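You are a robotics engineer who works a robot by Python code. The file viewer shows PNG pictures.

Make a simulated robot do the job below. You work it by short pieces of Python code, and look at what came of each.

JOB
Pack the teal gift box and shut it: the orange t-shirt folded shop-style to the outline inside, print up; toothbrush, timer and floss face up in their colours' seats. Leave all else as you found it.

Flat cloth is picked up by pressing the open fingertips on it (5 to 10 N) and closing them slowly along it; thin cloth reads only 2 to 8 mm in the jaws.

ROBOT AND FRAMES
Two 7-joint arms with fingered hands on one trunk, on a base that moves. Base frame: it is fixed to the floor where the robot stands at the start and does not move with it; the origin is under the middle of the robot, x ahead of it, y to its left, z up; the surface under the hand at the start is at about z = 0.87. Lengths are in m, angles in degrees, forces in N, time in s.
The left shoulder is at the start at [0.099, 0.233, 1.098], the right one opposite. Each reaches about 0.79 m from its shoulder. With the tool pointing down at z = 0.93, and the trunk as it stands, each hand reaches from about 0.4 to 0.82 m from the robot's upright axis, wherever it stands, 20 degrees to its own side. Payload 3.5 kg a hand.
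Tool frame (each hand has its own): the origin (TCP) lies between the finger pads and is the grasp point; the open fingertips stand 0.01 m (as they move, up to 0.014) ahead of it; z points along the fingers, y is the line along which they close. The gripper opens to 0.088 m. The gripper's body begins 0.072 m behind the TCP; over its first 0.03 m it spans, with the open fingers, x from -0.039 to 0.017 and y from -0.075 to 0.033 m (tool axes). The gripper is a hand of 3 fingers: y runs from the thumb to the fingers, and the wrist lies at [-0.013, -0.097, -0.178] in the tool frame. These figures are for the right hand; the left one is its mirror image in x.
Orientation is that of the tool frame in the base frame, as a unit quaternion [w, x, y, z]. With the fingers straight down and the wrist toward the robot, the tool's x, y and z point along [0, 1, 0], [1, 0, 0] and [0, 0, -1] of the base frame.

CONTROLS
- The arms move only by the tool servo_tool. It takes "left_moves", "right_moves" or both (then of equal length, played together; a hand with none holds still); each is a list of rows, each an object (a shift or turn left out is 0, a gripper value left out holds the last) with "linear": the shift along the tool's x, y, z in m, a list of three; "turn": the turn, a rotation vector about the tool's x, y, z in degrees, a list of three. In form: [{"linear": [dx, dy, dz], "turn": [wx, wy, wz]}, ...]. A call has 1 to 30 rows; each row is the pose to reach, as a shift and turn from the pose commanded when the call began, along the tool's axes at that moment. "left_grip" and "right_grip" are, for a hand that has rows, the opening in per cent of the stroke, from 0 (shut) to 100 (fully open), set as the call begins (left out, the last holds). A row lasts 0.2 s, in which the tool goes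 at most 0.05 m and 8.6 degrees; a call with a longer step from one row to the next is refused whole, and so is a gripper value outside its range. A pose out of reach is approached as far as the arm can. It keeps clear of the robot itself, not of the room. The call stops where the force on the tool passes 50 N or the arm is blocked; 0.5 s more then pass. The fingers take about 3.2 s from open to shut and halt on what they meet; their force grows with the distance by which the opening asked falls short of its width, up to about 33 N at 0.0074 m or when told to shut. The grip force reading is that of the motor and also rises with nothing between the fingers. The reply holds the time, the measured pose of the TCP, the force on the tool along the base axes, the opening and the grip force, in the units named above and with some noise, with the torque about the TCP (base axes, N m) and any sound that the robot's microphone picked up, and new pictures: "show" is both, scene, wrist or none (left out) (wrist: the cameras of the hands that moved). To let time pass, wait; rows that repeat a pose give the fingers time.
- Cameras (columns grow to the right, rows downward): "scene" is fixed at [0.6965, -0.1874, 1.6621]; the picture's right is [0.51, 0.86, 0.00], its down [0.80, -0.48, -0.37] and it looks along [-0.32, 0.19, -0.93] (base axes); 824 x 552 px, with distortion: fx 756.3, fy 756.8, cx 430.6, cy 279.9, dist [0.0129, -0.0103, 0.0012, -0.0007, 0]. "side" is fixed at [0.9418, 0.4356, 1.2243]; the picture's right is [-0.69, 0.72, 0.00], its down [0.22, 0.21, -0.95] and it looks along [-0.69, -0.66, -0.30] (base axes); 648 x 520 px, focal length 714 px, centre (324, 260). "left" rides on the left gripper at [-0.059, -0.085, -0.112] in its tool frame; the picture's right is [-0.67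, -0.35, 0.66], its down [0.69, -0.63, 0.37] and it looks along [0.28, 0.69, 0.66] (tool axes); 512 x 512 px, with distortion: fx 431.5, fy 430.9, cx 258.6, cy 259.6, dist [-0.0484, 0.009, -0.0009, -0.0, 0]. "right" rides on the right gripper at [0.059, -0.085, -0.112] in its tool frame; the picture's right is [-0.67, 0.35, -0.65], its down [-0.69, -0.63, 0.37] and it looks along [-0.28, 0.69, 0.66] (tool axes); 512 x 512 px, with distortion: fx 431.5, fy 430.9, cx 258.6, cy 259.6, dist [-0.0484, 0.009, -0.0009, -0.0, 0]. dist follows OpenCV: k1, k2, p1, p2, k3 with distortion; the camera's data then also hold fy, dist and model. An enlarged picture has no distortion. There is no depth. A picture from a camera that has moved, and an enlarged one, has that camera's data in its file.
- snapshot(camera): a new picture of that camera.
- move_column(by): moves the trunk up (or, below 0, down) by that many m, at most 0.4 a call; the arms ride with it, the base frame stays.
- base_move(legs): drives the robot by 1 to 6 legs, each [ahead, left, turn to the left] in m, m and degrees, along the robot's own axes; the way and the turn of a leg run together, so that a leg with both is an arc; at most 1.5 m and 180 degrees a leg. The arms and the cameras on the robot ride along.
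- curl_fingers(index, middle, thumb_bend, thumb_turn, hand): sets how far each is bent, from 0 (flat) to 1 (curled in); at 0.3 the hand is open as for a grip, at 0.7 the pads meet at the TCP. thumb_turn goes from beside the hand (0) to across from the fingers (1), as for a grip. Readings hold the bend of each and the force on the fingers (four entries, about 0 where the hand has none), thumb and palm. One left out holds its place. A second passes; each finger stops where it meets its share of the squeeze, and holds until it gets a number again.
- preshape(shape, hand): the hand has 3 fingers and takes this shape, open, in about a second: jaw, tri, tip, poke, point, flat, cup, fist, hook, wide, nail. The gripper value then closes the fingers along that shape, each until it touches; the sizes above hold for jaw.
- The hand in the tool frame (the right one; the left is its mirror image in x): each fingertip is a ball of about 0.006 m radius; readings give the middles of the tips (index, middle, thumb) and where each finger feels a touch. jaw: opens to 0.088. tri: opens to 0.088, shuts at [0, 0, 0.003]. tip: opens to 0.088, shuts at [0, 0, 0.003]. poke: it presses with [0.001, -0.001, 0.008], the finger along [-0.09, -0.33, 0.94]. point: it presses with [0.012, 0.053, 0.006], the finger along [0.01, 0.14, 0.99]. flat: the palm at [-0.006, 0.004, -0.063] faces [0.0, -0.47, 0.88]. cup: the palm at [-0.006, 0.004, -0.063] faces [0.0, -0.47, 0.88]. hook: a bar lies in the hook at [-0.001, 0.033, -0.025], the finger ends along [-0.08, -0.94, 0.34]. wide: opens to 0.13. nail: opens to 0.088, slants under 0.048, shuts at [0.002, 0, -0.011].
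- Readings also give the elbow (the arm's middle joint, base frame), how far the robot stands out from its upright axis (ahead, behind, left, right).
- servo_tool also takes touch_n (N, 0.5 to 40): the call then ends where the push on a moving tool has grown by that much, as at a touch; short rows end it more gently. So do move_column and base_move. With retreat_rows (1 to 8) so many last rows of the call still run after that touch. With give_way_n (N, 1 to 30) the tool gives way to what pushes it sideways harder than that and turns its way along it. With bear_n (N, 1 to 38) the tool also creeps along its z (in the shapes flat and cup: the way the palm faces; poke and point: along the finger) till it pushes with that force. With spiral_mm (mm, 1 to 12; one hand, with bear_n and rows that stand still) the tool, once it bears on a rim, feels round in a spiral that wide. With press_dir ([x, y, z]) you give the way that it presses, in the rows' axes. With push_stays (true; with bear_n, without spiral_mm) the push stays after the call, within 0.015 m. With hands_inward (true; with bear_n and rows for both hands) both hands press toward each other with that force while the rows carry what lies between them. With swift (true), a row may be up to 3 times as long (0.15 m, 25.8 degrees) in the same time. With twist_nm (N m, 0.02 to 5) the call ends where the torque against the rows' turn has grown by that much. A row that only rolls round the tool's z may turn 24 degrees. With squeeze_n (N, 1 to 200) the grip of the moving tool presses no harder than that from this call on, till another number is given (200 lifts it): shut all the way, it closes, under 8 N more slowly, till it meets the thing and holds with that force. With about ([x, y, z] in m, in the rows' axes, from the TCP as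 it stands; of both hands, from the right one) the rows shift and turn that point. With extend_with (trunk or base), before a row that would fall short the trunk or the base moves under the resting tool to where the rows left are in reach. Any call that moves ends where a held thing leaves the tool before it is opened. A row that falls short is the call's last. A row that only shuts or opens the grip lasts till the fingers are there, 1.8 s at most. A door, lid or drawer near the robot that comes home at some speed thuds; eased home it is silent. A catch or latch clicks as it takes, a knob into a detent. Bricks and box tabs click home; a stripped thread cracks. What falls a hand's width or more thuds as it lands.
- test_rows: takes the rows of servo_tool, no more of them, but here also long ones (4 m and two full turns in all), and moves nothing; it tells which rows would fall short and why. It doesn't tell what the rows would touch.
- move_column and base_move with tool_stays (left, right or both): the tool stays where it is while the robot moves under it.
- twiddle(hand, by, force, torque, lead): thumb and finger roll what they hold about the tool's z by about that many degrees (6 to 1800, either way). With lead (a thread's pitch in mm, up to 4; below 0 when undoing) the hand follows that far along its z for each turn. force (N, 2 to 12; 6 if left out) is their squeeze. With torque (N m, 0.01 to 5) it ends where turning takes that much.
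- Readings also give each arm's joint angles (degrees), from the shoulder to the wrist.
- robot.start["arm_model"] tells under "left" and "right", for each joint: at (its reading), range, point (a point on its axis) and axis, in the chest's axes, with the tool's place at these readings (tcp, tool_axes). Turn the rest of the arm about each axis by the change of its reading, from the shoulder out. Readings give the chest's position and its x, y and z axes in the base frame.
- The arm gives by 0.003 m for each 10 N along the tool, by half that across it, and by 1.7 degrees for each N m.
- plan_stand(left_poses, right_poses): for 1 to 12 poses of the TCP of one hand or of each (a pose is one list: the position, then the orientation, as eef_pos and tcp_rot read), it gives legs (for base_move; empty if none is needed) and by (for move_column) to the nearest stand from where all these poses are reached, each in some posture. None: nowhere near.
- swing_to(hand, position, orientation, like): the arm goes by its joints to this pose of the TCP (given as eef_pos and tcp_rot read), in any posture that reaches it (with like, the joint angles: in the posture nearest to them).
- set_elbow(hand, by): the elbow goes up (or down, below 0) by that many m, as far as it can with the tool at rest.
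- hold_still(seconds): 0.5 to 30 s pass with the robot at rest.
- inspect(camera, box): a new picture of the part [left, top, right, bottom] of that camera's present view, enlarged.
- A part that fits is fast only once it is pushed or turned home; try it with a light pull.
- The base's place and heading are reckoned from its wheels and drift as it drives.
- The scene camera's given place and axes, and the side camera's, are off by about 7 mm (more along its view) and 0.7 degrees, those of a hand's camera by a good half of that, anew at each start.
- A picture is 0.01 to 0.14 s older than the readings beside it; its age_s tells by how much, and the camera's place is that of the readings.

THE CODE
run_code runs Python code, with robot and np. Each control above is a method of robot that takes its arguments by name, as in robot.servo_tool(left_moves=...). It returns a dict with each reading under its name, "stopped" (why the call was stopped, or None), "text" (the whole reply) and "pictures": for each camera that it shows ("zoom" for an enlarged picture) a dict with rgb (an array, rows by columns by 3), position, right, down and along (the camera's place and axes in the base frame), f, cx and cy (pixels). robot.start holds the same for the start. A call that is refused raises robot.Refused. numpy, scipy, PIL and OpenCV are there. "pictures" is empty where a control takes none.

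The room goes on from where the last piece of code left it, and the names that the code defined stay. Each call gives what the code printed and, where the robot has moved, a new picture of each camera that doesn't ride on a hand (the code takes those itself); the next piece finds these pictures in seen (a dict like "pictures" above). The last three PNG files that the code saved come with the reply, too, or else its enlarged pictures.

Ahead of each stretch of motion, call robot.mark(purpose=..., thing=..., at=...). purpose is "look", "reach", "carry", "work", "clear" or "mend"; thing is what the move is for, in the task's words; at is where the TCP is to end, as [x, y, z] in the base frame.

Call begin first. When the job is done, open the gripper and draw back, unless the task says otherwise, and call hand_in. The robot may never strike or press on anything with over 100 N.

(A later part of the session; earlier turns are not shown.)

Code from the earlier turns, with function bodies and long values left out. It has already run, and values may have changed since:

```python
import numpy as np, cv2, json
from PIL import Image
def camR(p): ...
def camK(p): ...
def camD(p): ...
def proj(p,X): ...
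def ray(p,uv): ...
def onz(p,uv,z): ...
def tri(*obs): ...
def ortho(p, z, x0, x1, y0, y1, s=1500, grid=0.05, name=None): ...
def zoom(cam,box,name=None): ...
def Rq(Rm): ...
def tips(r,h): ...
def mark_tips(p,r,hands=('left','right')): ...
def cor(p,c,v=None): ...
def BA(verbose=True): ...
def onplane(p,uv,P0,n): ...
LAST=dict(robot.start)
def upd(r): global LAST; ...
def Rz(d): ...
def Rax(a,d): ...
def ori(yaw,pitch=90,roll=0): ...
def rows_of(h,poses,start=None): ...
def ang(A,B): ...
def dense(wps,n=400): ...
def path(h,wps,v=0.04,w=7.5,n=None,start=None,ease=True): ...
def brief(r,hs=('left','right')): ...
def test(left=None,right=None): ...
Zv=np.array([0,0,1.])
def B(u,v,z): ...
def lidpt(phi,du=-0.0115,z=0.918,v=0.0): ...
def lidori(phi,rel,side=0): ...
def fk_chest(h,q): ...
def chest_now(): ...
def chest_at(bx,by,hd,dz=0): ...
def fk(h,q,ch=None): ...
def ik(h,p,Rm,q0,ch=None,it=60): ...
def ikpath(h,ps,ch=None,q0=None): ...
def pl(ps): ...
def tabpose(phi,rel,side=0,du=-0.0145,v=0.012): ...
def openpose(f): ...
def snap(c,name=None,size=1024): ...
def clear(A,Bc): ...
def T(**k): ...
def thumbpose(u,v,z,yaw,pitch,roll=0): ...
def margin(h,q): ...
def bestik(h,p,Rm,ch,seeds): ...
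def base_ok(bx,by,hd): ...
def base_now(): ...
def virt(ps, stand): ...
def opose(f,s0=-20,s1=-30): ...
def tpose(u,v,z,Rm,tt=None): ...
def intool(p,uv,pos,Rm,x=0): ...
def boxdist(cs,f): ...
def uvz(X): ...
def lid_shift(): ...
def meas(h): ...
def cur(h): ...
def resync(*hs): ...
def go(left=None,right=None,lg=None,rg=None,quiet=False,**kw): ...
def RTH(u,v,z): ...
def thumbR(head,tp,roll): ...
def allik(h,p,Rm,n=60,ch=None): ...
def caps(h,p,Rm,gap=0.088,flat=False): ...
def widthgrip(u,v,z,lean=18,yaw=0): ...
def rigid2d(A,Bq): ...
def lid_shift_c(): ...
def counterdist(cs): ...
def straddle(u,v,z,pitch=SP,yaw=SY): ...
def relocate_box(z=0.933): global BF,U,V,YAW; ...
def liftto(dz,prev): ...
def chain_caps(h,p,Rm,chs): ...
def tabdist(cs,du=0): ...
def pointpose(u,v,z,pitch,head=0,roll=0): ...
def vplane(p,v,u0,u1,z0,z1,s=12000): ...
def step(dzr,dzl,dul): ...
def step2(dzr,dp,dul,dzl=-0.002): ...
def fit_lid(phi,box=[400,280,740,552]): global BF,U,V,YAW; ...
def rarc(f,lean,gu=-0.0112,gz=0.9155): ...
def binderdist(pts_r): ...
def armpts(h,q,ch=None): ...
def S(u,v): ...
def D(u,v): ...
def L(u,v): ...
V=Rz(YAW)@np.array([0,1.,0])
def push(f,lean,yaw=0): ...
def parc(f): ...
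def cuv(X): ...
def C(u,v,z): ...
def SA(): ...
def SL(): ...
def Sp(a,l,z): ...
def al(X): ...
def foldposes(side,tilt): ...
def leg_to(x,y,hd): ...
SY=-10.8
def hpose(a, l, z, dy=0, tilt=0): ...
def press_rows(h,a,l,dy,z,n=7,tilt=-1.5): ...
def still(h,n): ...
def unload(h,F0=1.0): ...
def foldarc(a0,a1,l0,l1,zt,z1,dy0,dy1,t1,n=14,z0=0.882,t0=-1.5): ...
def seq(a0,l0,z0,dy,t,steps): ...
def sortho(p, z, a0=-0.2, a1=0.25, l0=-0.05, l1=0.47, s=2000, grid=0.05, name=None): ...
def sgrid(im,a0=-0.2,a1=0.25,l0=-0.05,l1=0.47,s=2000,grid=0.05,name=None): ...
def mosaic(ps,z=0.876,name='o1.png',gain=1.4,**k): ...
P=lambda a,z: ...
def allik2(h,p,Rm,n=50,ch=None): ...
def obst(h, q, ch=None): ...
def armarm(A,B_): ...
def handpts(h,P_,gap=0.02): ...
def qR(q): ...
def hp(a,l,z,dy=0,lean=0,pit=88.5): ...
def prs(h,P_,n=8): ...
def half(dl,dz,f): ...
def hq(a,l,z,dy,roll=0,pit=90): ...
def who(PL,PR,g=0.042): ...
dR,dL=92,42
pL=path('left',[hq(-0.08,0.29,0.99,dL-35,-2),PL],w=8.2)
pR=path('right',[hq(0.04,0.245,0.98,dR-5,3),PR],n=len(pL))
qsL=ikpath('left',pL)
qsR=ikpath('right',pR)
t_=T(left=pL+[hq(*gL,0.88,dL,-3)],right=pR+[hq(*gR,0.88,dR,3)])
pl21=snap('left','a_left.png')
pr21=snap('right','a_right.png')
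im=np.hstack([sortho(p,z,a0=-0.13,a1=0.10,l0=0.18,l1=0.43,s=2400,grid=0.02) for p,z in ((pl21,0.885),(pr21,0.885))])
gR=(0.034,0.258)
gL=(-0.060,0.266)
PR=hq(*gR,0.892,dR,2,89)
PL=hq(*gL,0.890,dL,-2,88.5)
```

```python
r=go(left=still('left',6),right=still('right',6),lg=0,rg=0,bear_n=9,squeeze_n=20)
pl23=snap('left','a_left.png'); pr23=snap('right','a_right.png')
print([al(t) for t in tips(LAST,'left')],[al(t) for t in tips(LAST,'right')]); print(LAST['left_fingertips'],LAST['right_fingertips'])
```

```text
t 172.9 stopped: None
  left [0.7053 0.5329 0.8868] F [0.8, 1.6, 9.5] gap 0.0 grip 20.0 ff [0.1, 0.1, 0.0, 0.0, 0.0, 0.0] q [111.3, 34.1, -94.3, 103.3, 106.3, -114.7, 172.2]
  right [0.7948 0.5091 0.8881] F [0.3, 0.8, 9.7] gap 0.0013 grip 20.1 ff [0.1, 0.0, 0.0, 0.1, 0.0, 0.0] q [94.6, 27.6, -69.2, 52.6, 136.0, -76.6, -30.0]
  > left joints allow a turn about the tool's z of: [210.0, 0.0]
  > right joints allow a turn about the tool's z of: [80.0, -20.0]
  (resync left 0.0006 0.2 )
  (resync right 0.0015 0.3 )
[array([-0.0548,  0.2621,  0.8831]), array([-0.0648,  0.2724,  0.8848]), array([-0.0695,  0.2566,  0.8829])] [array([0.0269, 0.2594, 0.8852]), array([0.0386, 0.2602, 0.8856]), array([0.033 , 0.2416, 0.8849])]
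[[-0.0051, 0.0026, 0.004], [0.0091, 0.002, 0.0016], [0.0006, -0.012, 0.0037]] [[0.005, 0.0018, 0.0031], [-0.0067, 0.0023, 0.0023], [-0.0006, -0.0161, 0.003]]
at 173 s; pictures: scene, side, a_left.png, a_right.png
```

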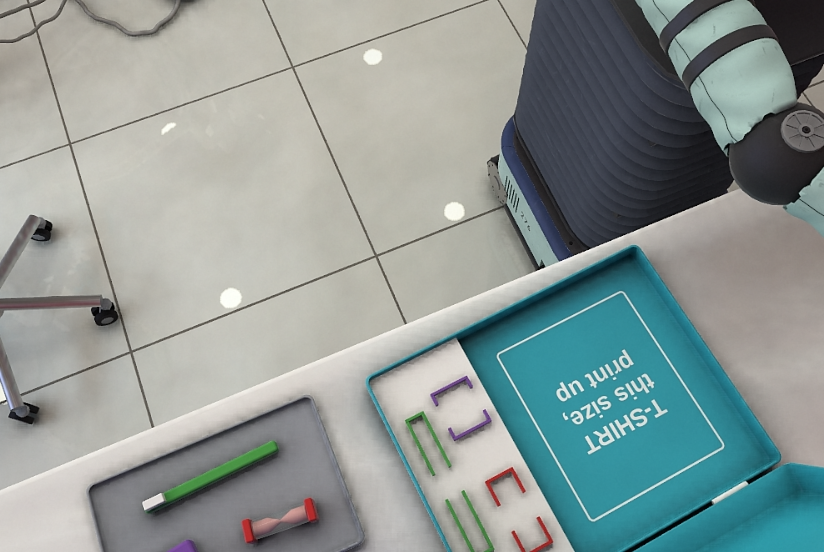

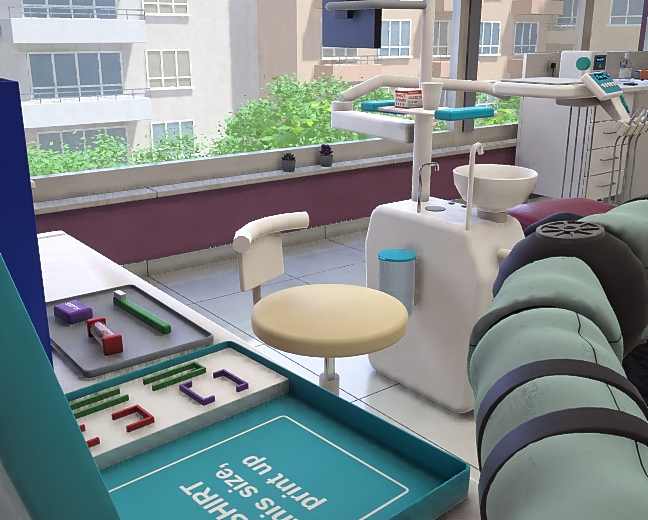

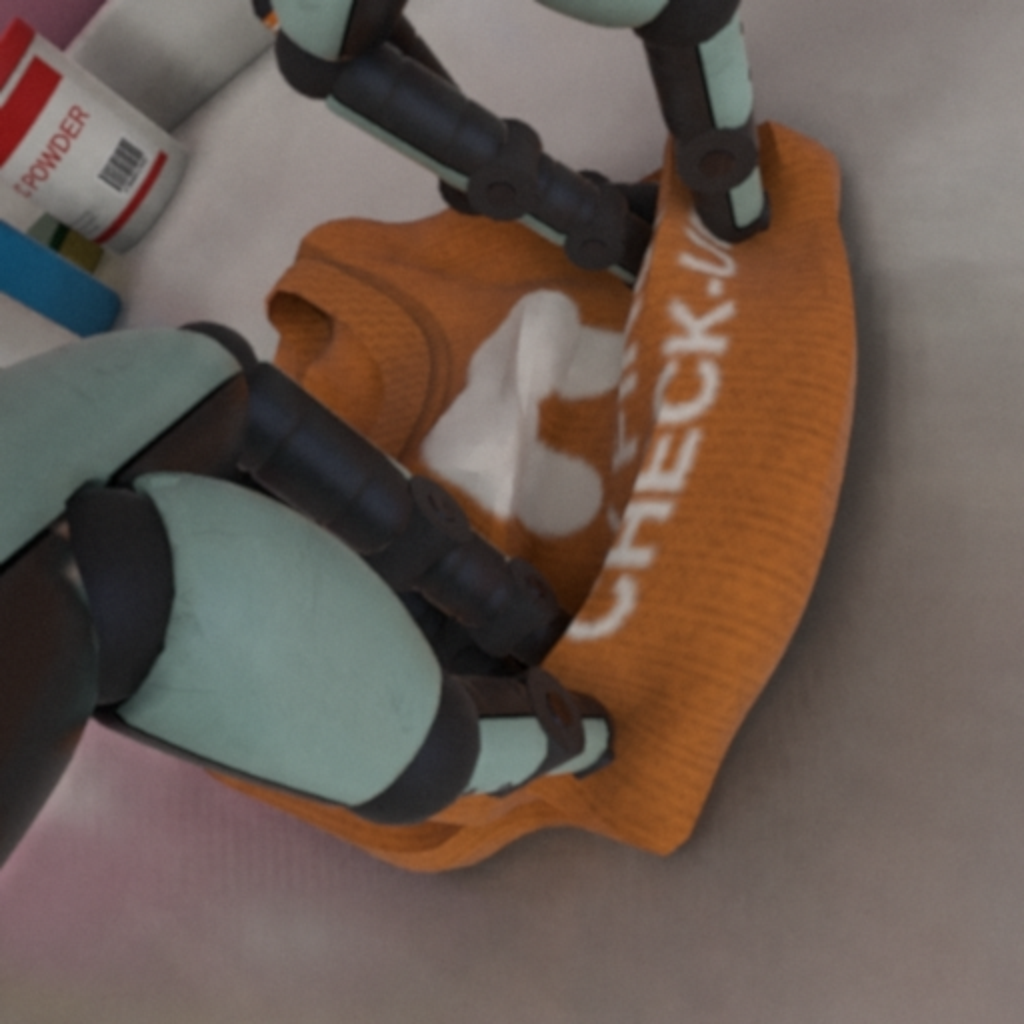

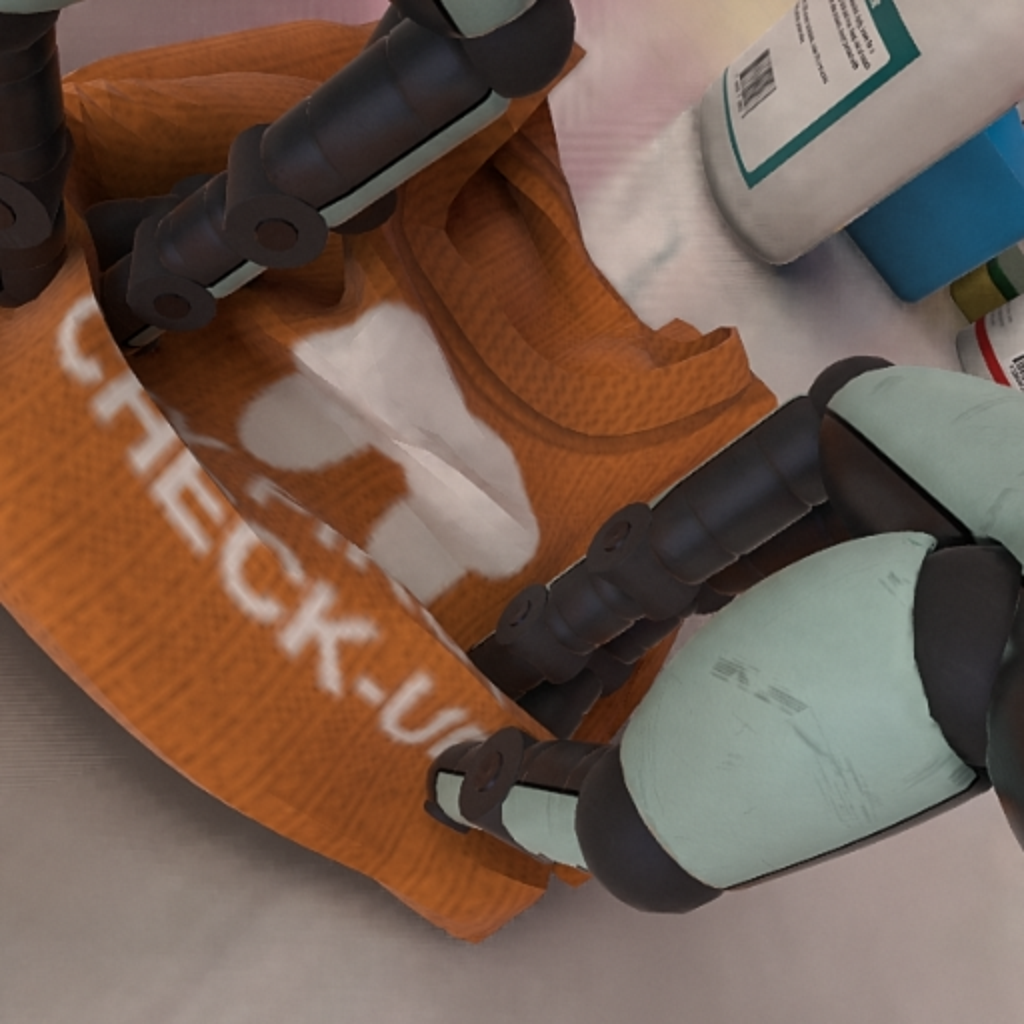

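```python
unload('left'); unload('right')
G0={h:meas(h) for h in ('left','right')}; M0=(G0['left'][0]+G0['right'][0])/2
def pair(M,rot,tilt=0):
    # the two hands as one body: middle at M, turned about the vertical, then tilted about the line between them
    Rr=Rz(rot); ax=Rr@(G0['left'][0]-G0['right'][0]); ax[2]=0; ax/=np.linalg.norm(ax)
    Rt=Rax(ax,tilt)@Rr
    return [(np.array(M)+Rt@(G0[h][0]-M0),Rt@G0[h][1]) for h in ('left','right')]
def gopair(lst,**k): return go(left=[x[0] for x in lst],right=[x[1] for x in lst],**k)
def Tpair(lst): return T(left=[x[0] for x in lst],right=[x[1] for x in lst])
lst=[pair(M0+dl*SL()+dz*Zv,ro) for dl,dz,ro in [(0,0.006,0),(0.002,0.02,-0.5),(0.007,0.042,-1.5),(0.014,0.066,-3),(0.021,0.088,-4.5),(0.025,0.10,-5.5)]]
t_=Tpair(lst); print(t_,al(M0)); assert t_.startswith('every')
robot.mark(purpose='carry',thing='folded orange t-shirt',at=list(map(float,B(0.07,0.005,0.89))))
r=gopair(lst)
pl24=snap('left','a_left.png'); pr24=snap('right','a_right.png')
```

```text
every row is in reach [-0.0141  0.261   0.8874]
t 178.6 stopped: None
  left [0.7117 0.5616 0.9865] F [0.8, 0.7, -1.4] gap 0.0 grip 19.4 ff [0.0, 0.0, 0.1, 0.0, 0.1, 0.1] q [119.6, 45.8, -88.2, 109.0, 115.1, -117.7, 161.1]
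  right [0.7995 0.529  0.9863] F [-0.6, 1.4, -1.8] gap 0.0018 grip 20.0 ff [0.1, 0.1, 0.0, 0.0, 0.0, 0.1] q [104.5, 28.8, -67.7, 53.3, 138.1, -81.4, -16.1]
  > left joints allow a turn about the tool's z of: [170.0, -50.0]
  > right joints allow a turn about the tool's z of: [80.0, -20.0]
at 179 s; pictures: scene, side, a_left.png, a_right.png
```

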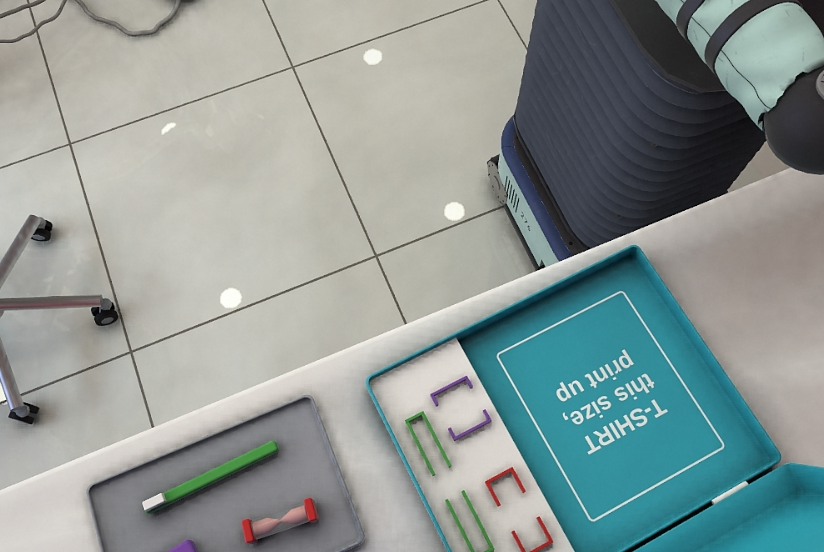

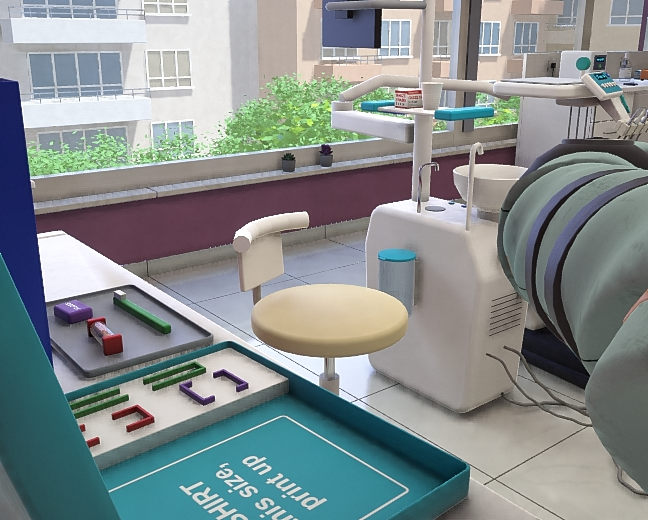

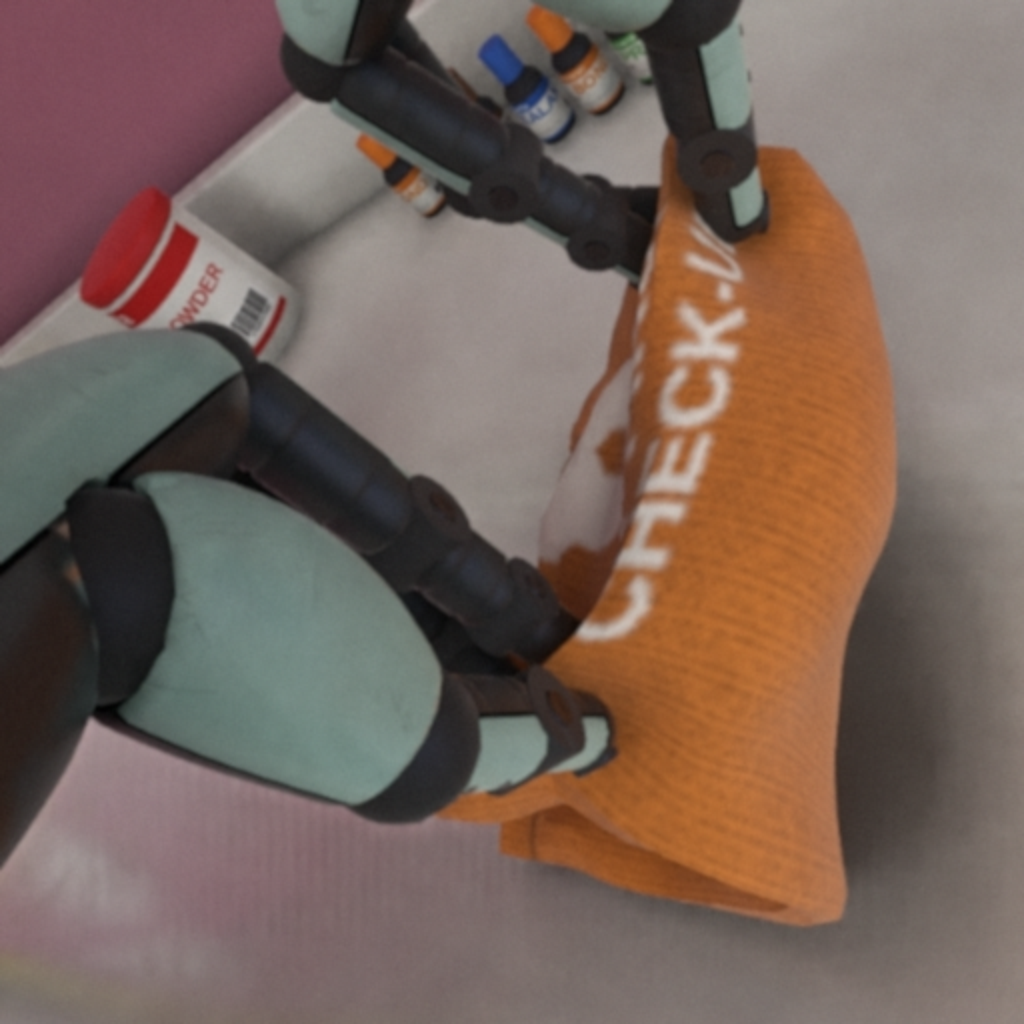

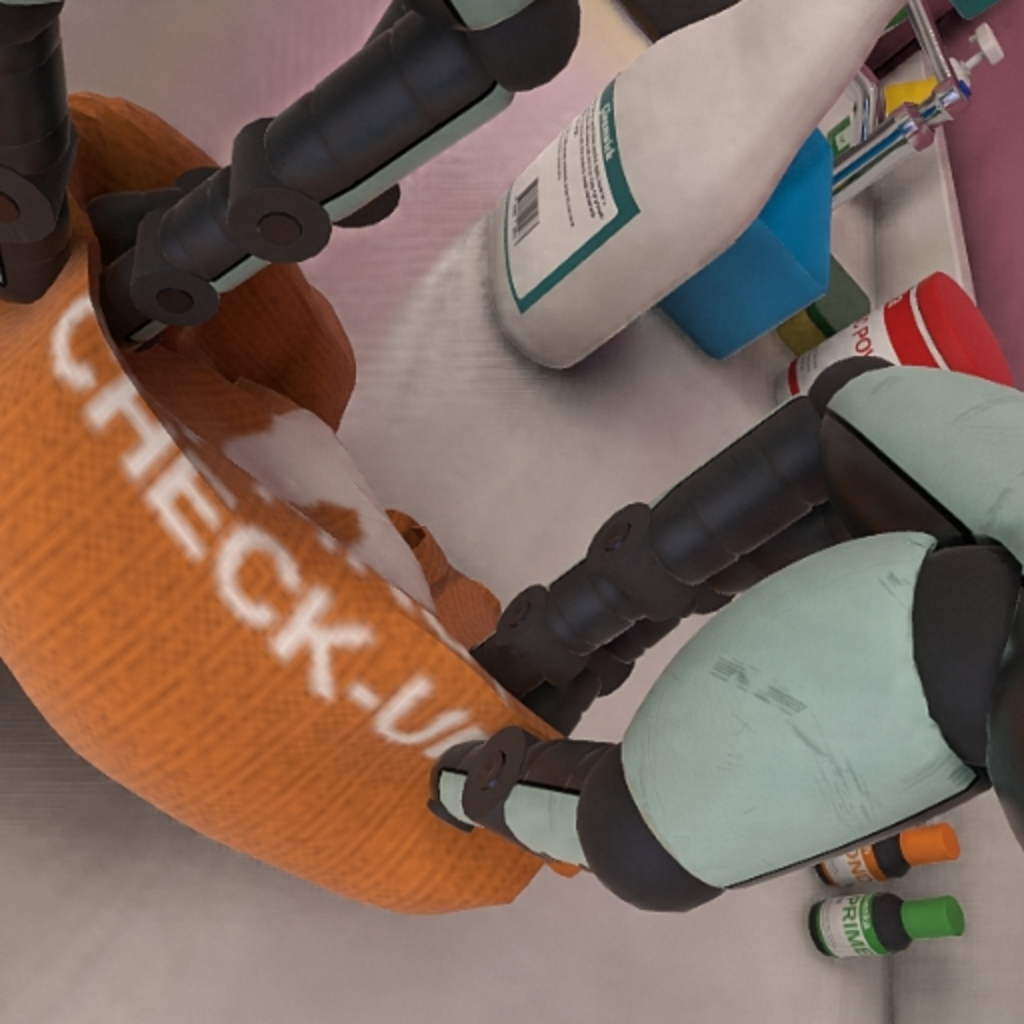

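```python
Mnow=M0+0.025*SL()+0.10*Zv
Mend=C(0.655,0.62,1.14)
from scipy.interpolate import PchipInterpolator
key=np.array([[0,*Mnow,-5.5],[0.28,*(Mnow+0.012*SL()-0.004*SA()+0.09*Zv),-14],[0.5,*(Mnow+0.005*SL()-0.012*SA()+0.14*Zv),-33],[1,*Mend,-81]])
f_=PchipInterpolator(key[:,0],key[:,1:]); n=17
ss=np.linspace(0,1,n+1)[1:]; ss=0.55*ss+0.45*(3*ss**2-2*ss**3)
lst=[pair(f_(s)[:3],f_(s)[3]) for s in ss]
t_=Tpair(lst); print(t_)
qsL=ikpath('left',[x[0] for x in lst]); qsR=ikpath('right',[x[1] for x in lst])
print([armarm(armpts('left',a[0]),armpts('right',b[0])) for a,b in zip(qsL,qsR)][::2]); print(qsL[-1],qsR[-1]); print([min(obst('right',q)['roll'] for q,e in qsR),min(obst('left',q)['spray'] for q,e in qsL)])
assert t_.startswith('every')
r=gopair(lst)
pl25=snap('left','a_left.png'); pr25=snap('right','a_right.png')
```

```text
every row is in reach
[np.float64(0.033), np.float64(0.033), np.float64(0.033), np.float64(0.033), np.float64(0.033), np.float64(0.033), np.float64(0.033), np.float64(0.033), np.float64(0.033)]
(array([ 101.9034,   53.4231,  -43.4638,   91.7856,  120.8834, -103.126 ,
         54.43  ]), np.float64(8.065373162421829e-06)) (array([141.5684,  49.4445, -97.7605,  90.7525, 121.184 , -79.2971,
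        86.8946]), np.float64(4.931947238738084e-06))
[0.137, 0.162]
t 182.7 stopped: None
  left [0.7408 0.5667 1.1381] F [0.4, -0.2, 0.4] gap 0.0 grip 19.8 ff [0.1, 0.0, 0.0, 0.1, 0.0, 0.0] q [102.6, 53.5, -43.6, 92.4, 121.2, -103.8, 55.4]
  right [0.7327 0.4748 1.1385] F [0.9, 2.7, -1.8] gap 0.0 grip 20.2 ff [0.0, 0.0, 0.0, 0.1, 0.0, 0.0] q [143.0, 49.7, -99.3, 91.5, 121.4, -78.1, 86.8]
  > left joints allow a turn about the tool's z of: [70.0, -50.0]
  > right joints allow a turn about the tool's z of: [70.0, -110.0]
at 183 s; pictures: scene, side, a_left.png, a_right.png
```

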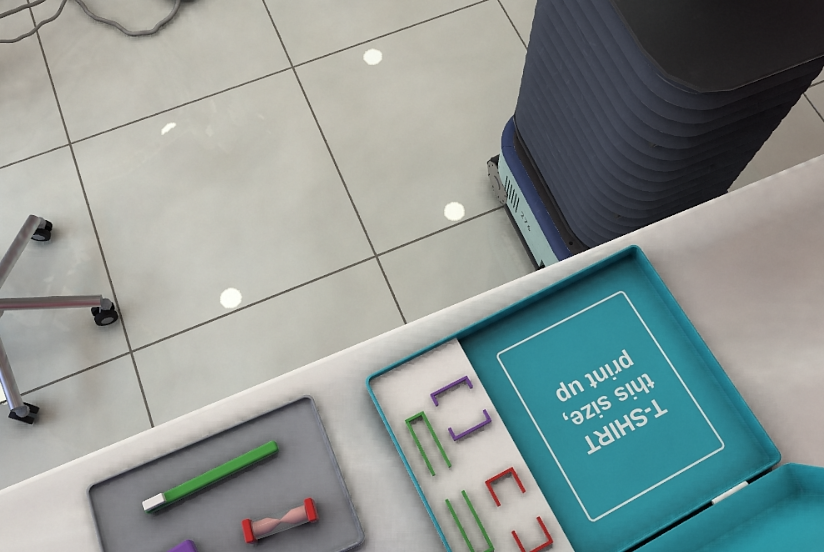

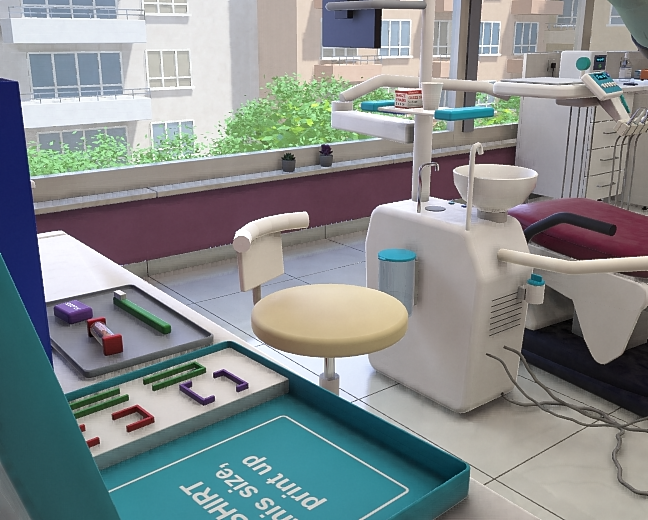

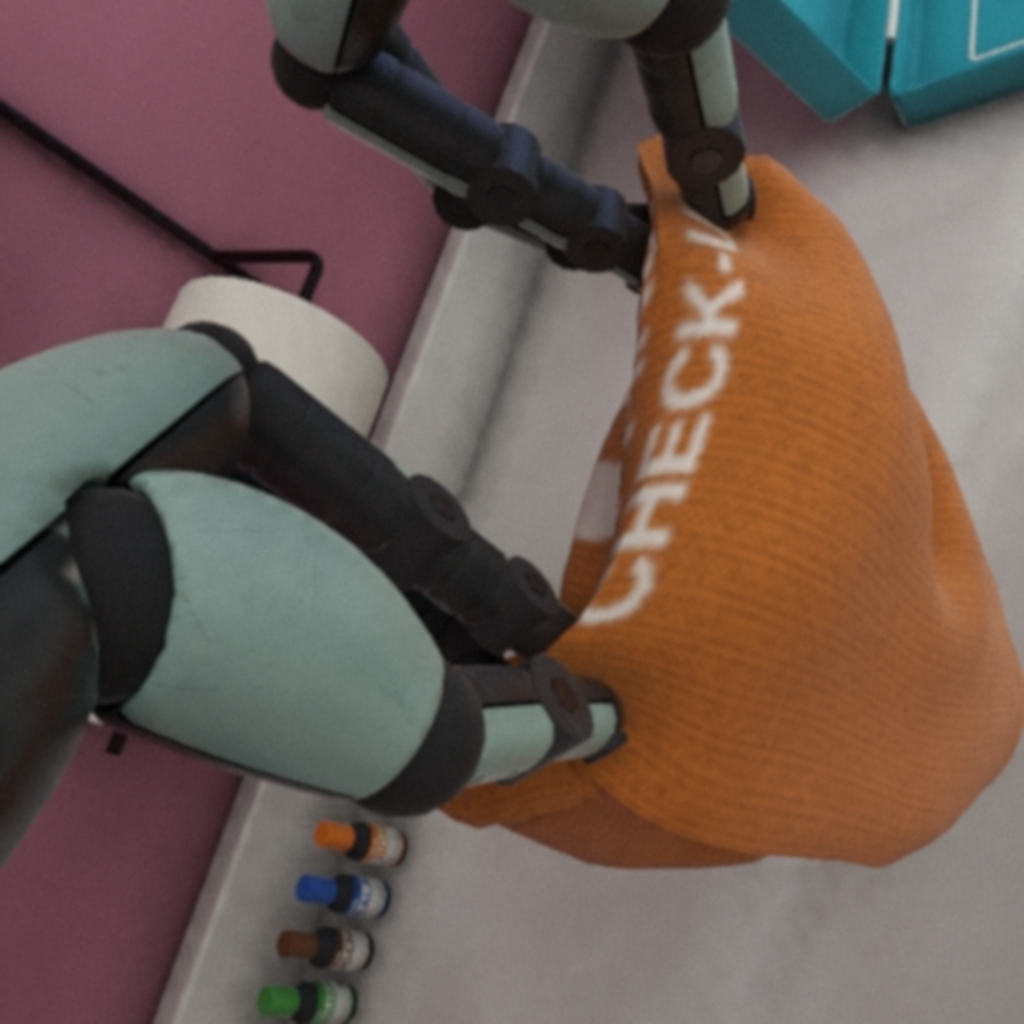

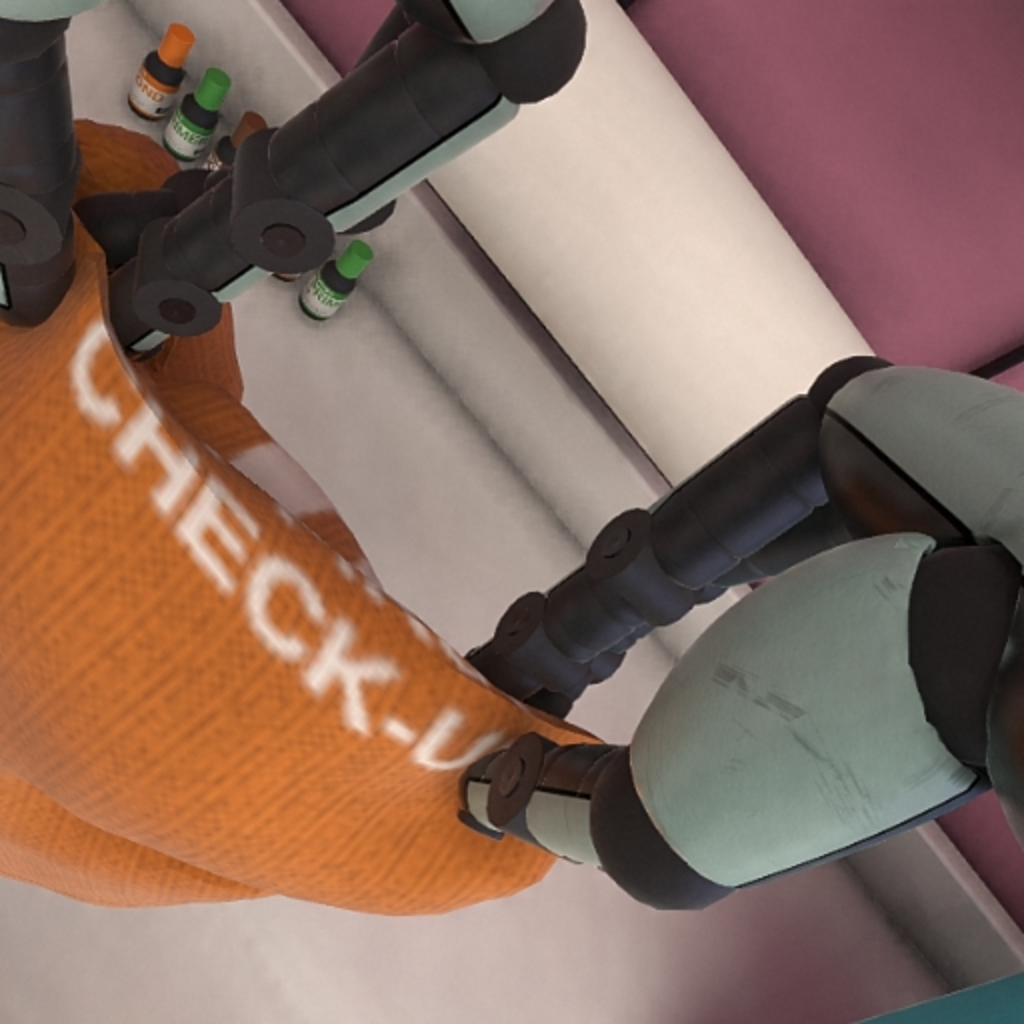

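```python
b0,h0=base_now(); print(cuv(b0),h0)
st=C(0.105,cuv(b0)[1]-0.25,0); lg_=leg_to(st[0],st[1],h0); print(lg_)
r=upd(robot.base_move(legs=[lg_])); brief(r); resync(); print(r['robot x, y, heading'])
sc=snap('scene','a_scene.png',1400); sd=snap('side','a_side.png',1200)
```

```text
[0.1089 0.5913 0.    ] -8.5
[-0.0021200491190991135, -0.2500596070784602, 0.0]
t 186.4 stopped: None
  left [0.7026 0.3187 1.1381] F [-0.2, 0.3, -0.3] gap 0.0 grip 20.8 ff [0.0, 0.1, 0.0, 0.1, 0.0, 0.0] q [102.6, 53.5, -43.7, 92.3, 121.1, -103.8, 55.5]
  right [0.6941 0.2271 1.1383] F [1.2, 2.1, -1.1] gap 0.0 grip 20.3 ff [0.0, 0.0, 0.0, 0.1, 0.0, 0.0] q [143.0, 49.4, -99.3, 91.1, 121.8, -78.3, 86.5]
[0.1519, 0.3244, -8.3]
at 187 s; pictures: scene, side, a_scene.png, a_side.png
```

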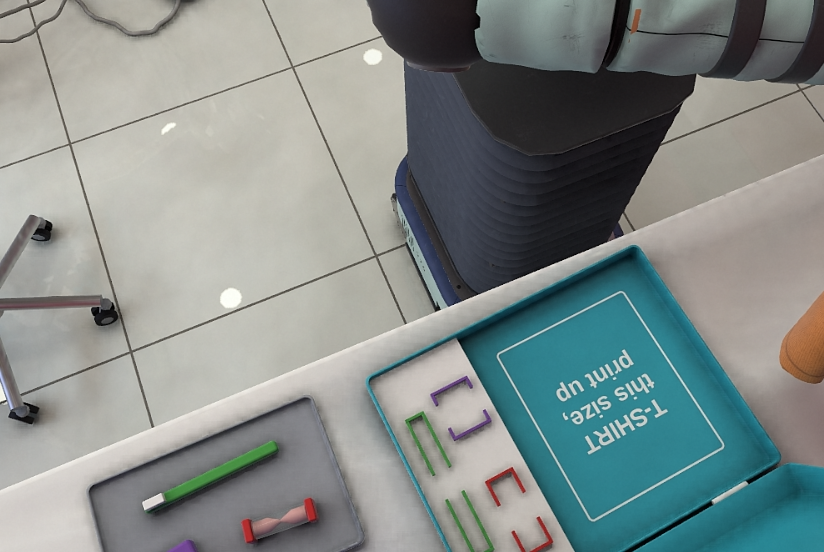

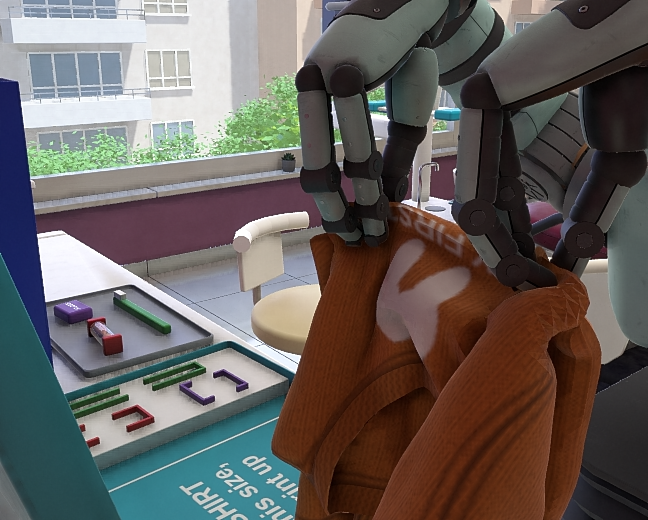

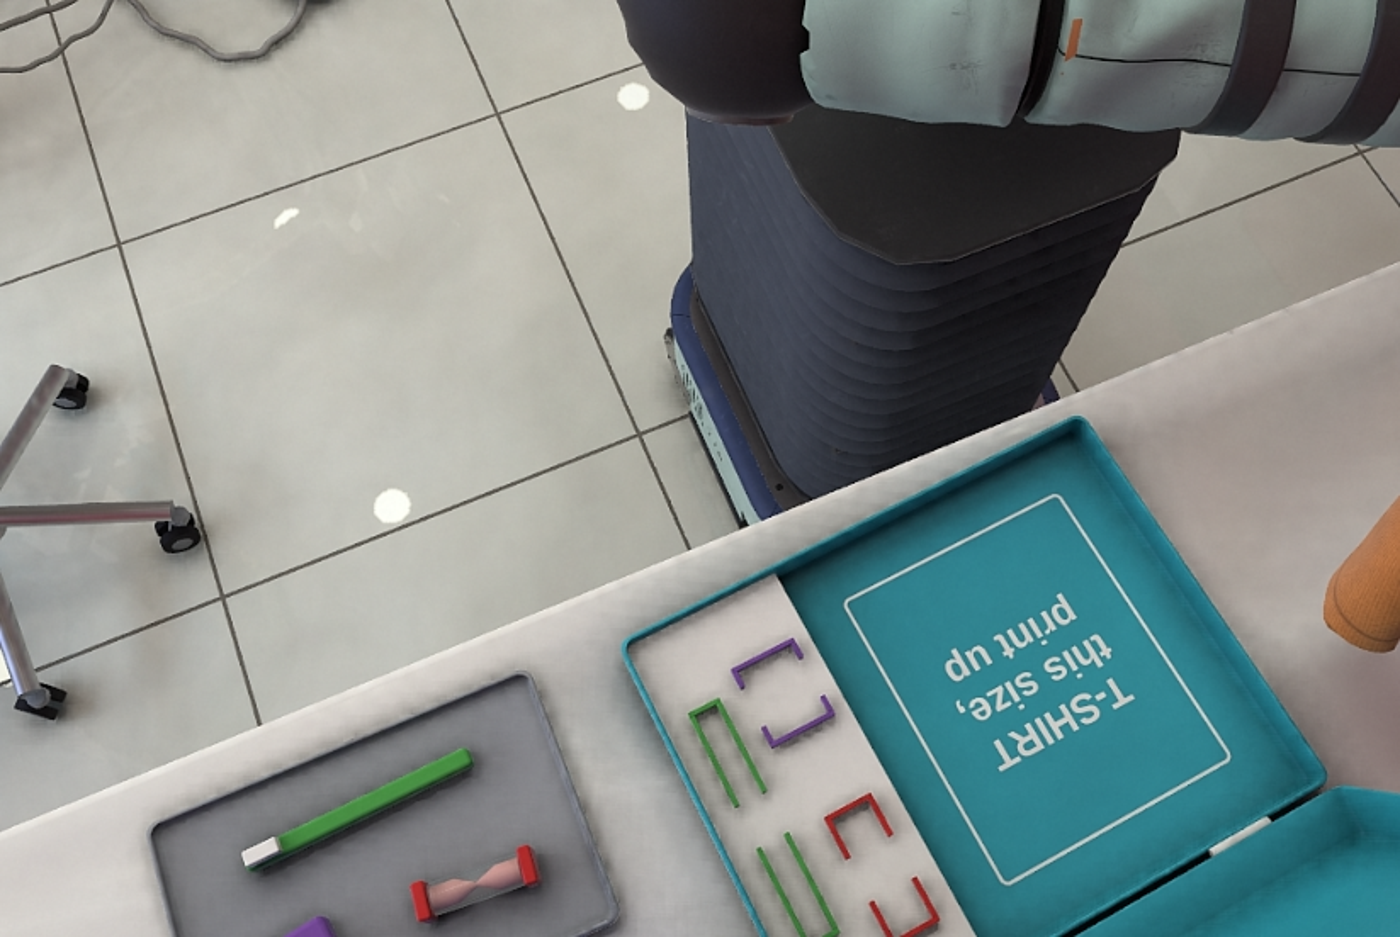

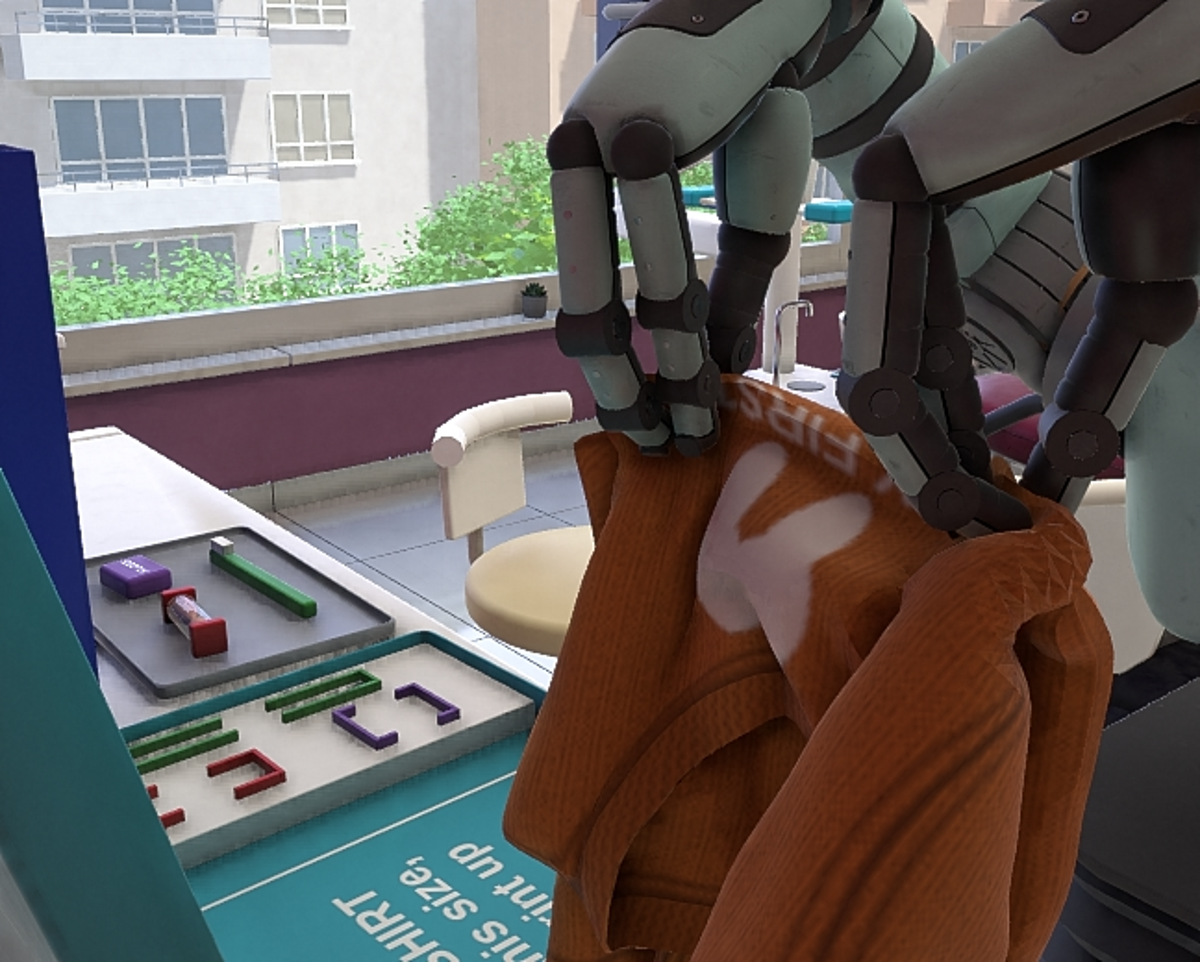

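```python
pl26=snap('left','a_left.png'); pr26=snap('right','a_right.png'); z_=cor(zoom('scene',[744,280,824,400],'a_z.png'),'scene')
for uv in [(1325,610),(1345,645),(1390,652),(1398,500)]:
    print(uv,[uvz(onz(sc,S(*uv),z)) for z in (0.88,0.9,0.92,0.95)])
print(uvz(meas('left')[0]),uvz(meas('right')[0]))
```

```text
(1325, 610) [array([0.1776, 0.2344, 0.88  ]), array([0.1784, 0.2234, 0.9   ]), array([0.1792, 0.2125, 0.92  ]), array([0.1805, 0.1961, 0.95  ])]
(1345, 645) [array([0.2014, 0.2317, 0.88  ]), array([0.2016, 0.2208, 0.9   ]), array([0.2018, 0.2099, 0.92  ]), array([0.2021, 0.1936, 0.95  ])]
(1390, 652) [array([0.2175, 0.2535, 0.88  ]), array([0.2173, 0.2421, 0.9   ]), array([0.2171, 0.2306, 0.92  ]), array([0.2168, 0.2135, 0.95  ])]
(1398, 500) [array([0.1395, 0.3211, 0.88  ]), array([0.1413, 0.3079, 0.9   ]), array([0.1431, 0.2947, 0.92  ]), array([0.1458, 0.275 , 0.95  ])]
[0.1856 0.3146 1.1381] [0.1838 0.2227 1.1383]
at 188 s; pictures: a_left.png, a_right.png, a_z.png
```

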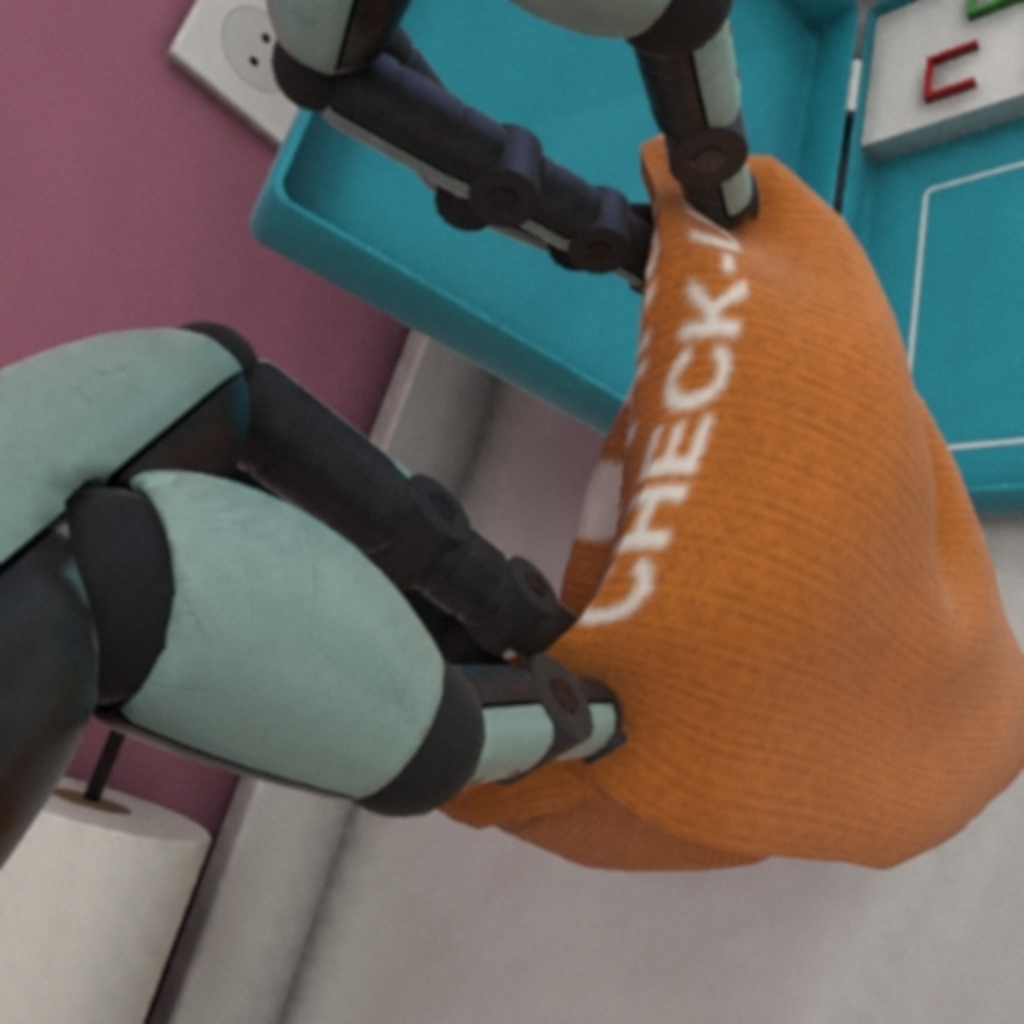

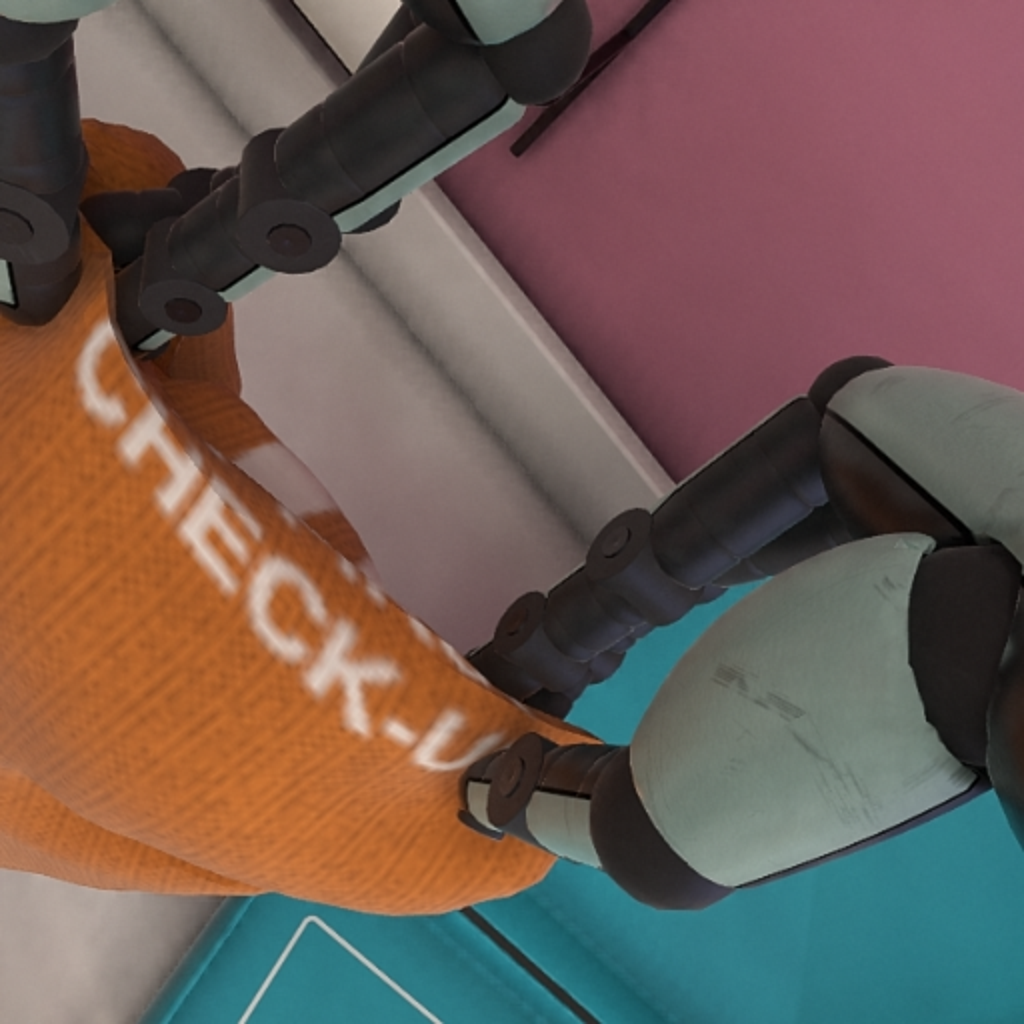

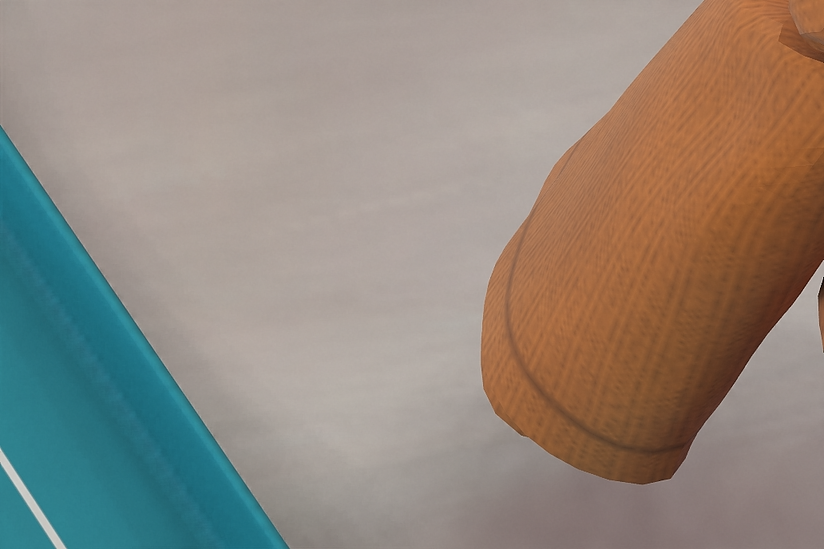

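```python
def bp(u,v,z,hd,roll=0,pit=90,tilt=0):
    # pose in the box frame; tilt>0: fingers point toward the hinge
    return (B(u,v,z),Rax(V,-tilt)@ori(hd,pit)@Rax(np.array([0,1.,0]),roll))
print(ang(bp(0,0,0,-49.6,-2,88.5)[1],meas('left')[1]),ang(bp(0,0,0,0.4,2,89)[1],meas('right')[1]),bp(0,0,0,0,0,90,20)[1][:,2])
for dh,rl in ((15,5),(20,8),(25,10),(30,12)):
    print(dh,rl,who(bp(0.1856,0.3146,1.14,-49.6+dh,-2-rl,88.5),bp(0.1838,0.2227,1.14,0.4,2+rl,89),0.005))
PL=bp(0.186,0.2956,1.165,-49.6+20,-10,88.5); PR=bp(0.184,0.2027,1.165,0.4,10,89)
pL=path('left',[PL],n=5); pR=path('right',[PR],n=5)
t_=T(left=pL,right=pR); print(t_); assert t_.startswith('every')
r=go(left=pL,right=pR)
vM=(uvz(meas('left')[0])[1]+uvz(meas('right')[0])[1])/2; b0,h0=base_now()
st=C(0.105,cuv(b0)[1]-(vM-0.053),0); lg_=leg_to(st[0],st[1],h0); print(lg_)
if not r['stopped']:
    r=upd(robot.base_move(legs=[lg_])); brief(r); resync(); print(r['robot x, y, heading'])
sc=snap('scene','a_scene.png',1400); sd=snap('side','a_side.png',1200)
print(uvz(meas('left')[0]),uvz(meas('right')[0]))
```

```text
0.8075304324600162 0.5845450843695832 [ 0.3411 -0.025  -0.9397]
15 5 (0.027, 'cam', 'cam')
20 8 (0.03, 'cam', 'cam')
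25 10 (0.03, 'cam', 'cam')
30 12 (0.03, 'cam', 'cam')
every row is in reach
t 189.6 stopped: None
  left [0.7016 0.301  1.1645] F [0.5, 0.2, -1.4] gap 0.0 grip 20.0 ff [0.1, 0.0, 0.0, 0.0, 0.0, 0.1] q [109.7, 53.7, -49.7, 92.0, 118.1, -102.9, 79.1]
  right [0.6931 0.2085 1.1648] F [-0.2, 2.3, -2.5] gap 0.0 grip 20.4 ff [0.0, 0.0, 0.0, 0.0, 0.1, 0.1] q [141.2, 56.3, -95.8, 91.5, 124.4, -75.4, 82.4]
  > left joints allow a turn about the tool's z of: [90.0, -90.0]
  > right joints allow a turn about the tool's z of: [70.0, -100.0]
[0.0006824106432938523, -0.19741468370937038, 0.0]
t 191.8 stopped: None
  left [0.6733 0.1017 1.1652] F [-0.4, 1.4, 0.0] gap 0.0 grip 19.8 ff [0.1, 0.1, 0.0, 0.0, 0.0, 0.1] q [109.7, 53.9, -49.7, 92.2, 118.1, -102.8, 79.7]
  right [0.6649 0.0095 1.1653] F [-0.6, 0.0, -1.2] gap 0.0 grip 20.2 ff [0.0, 0.0, 0.0, 0.0, 0.0, 0.1] q [141.2, 56.4, -95.7, 91.7, 124.1, -75.2, 82.7]
[0.1203, 0.1192, -8.1]
[0.1722 0.0961 1.1652] [0.1706 0.0035 1.1653]
at 192 s; pictures: scene, side, a_scene.png, a_side.png
```

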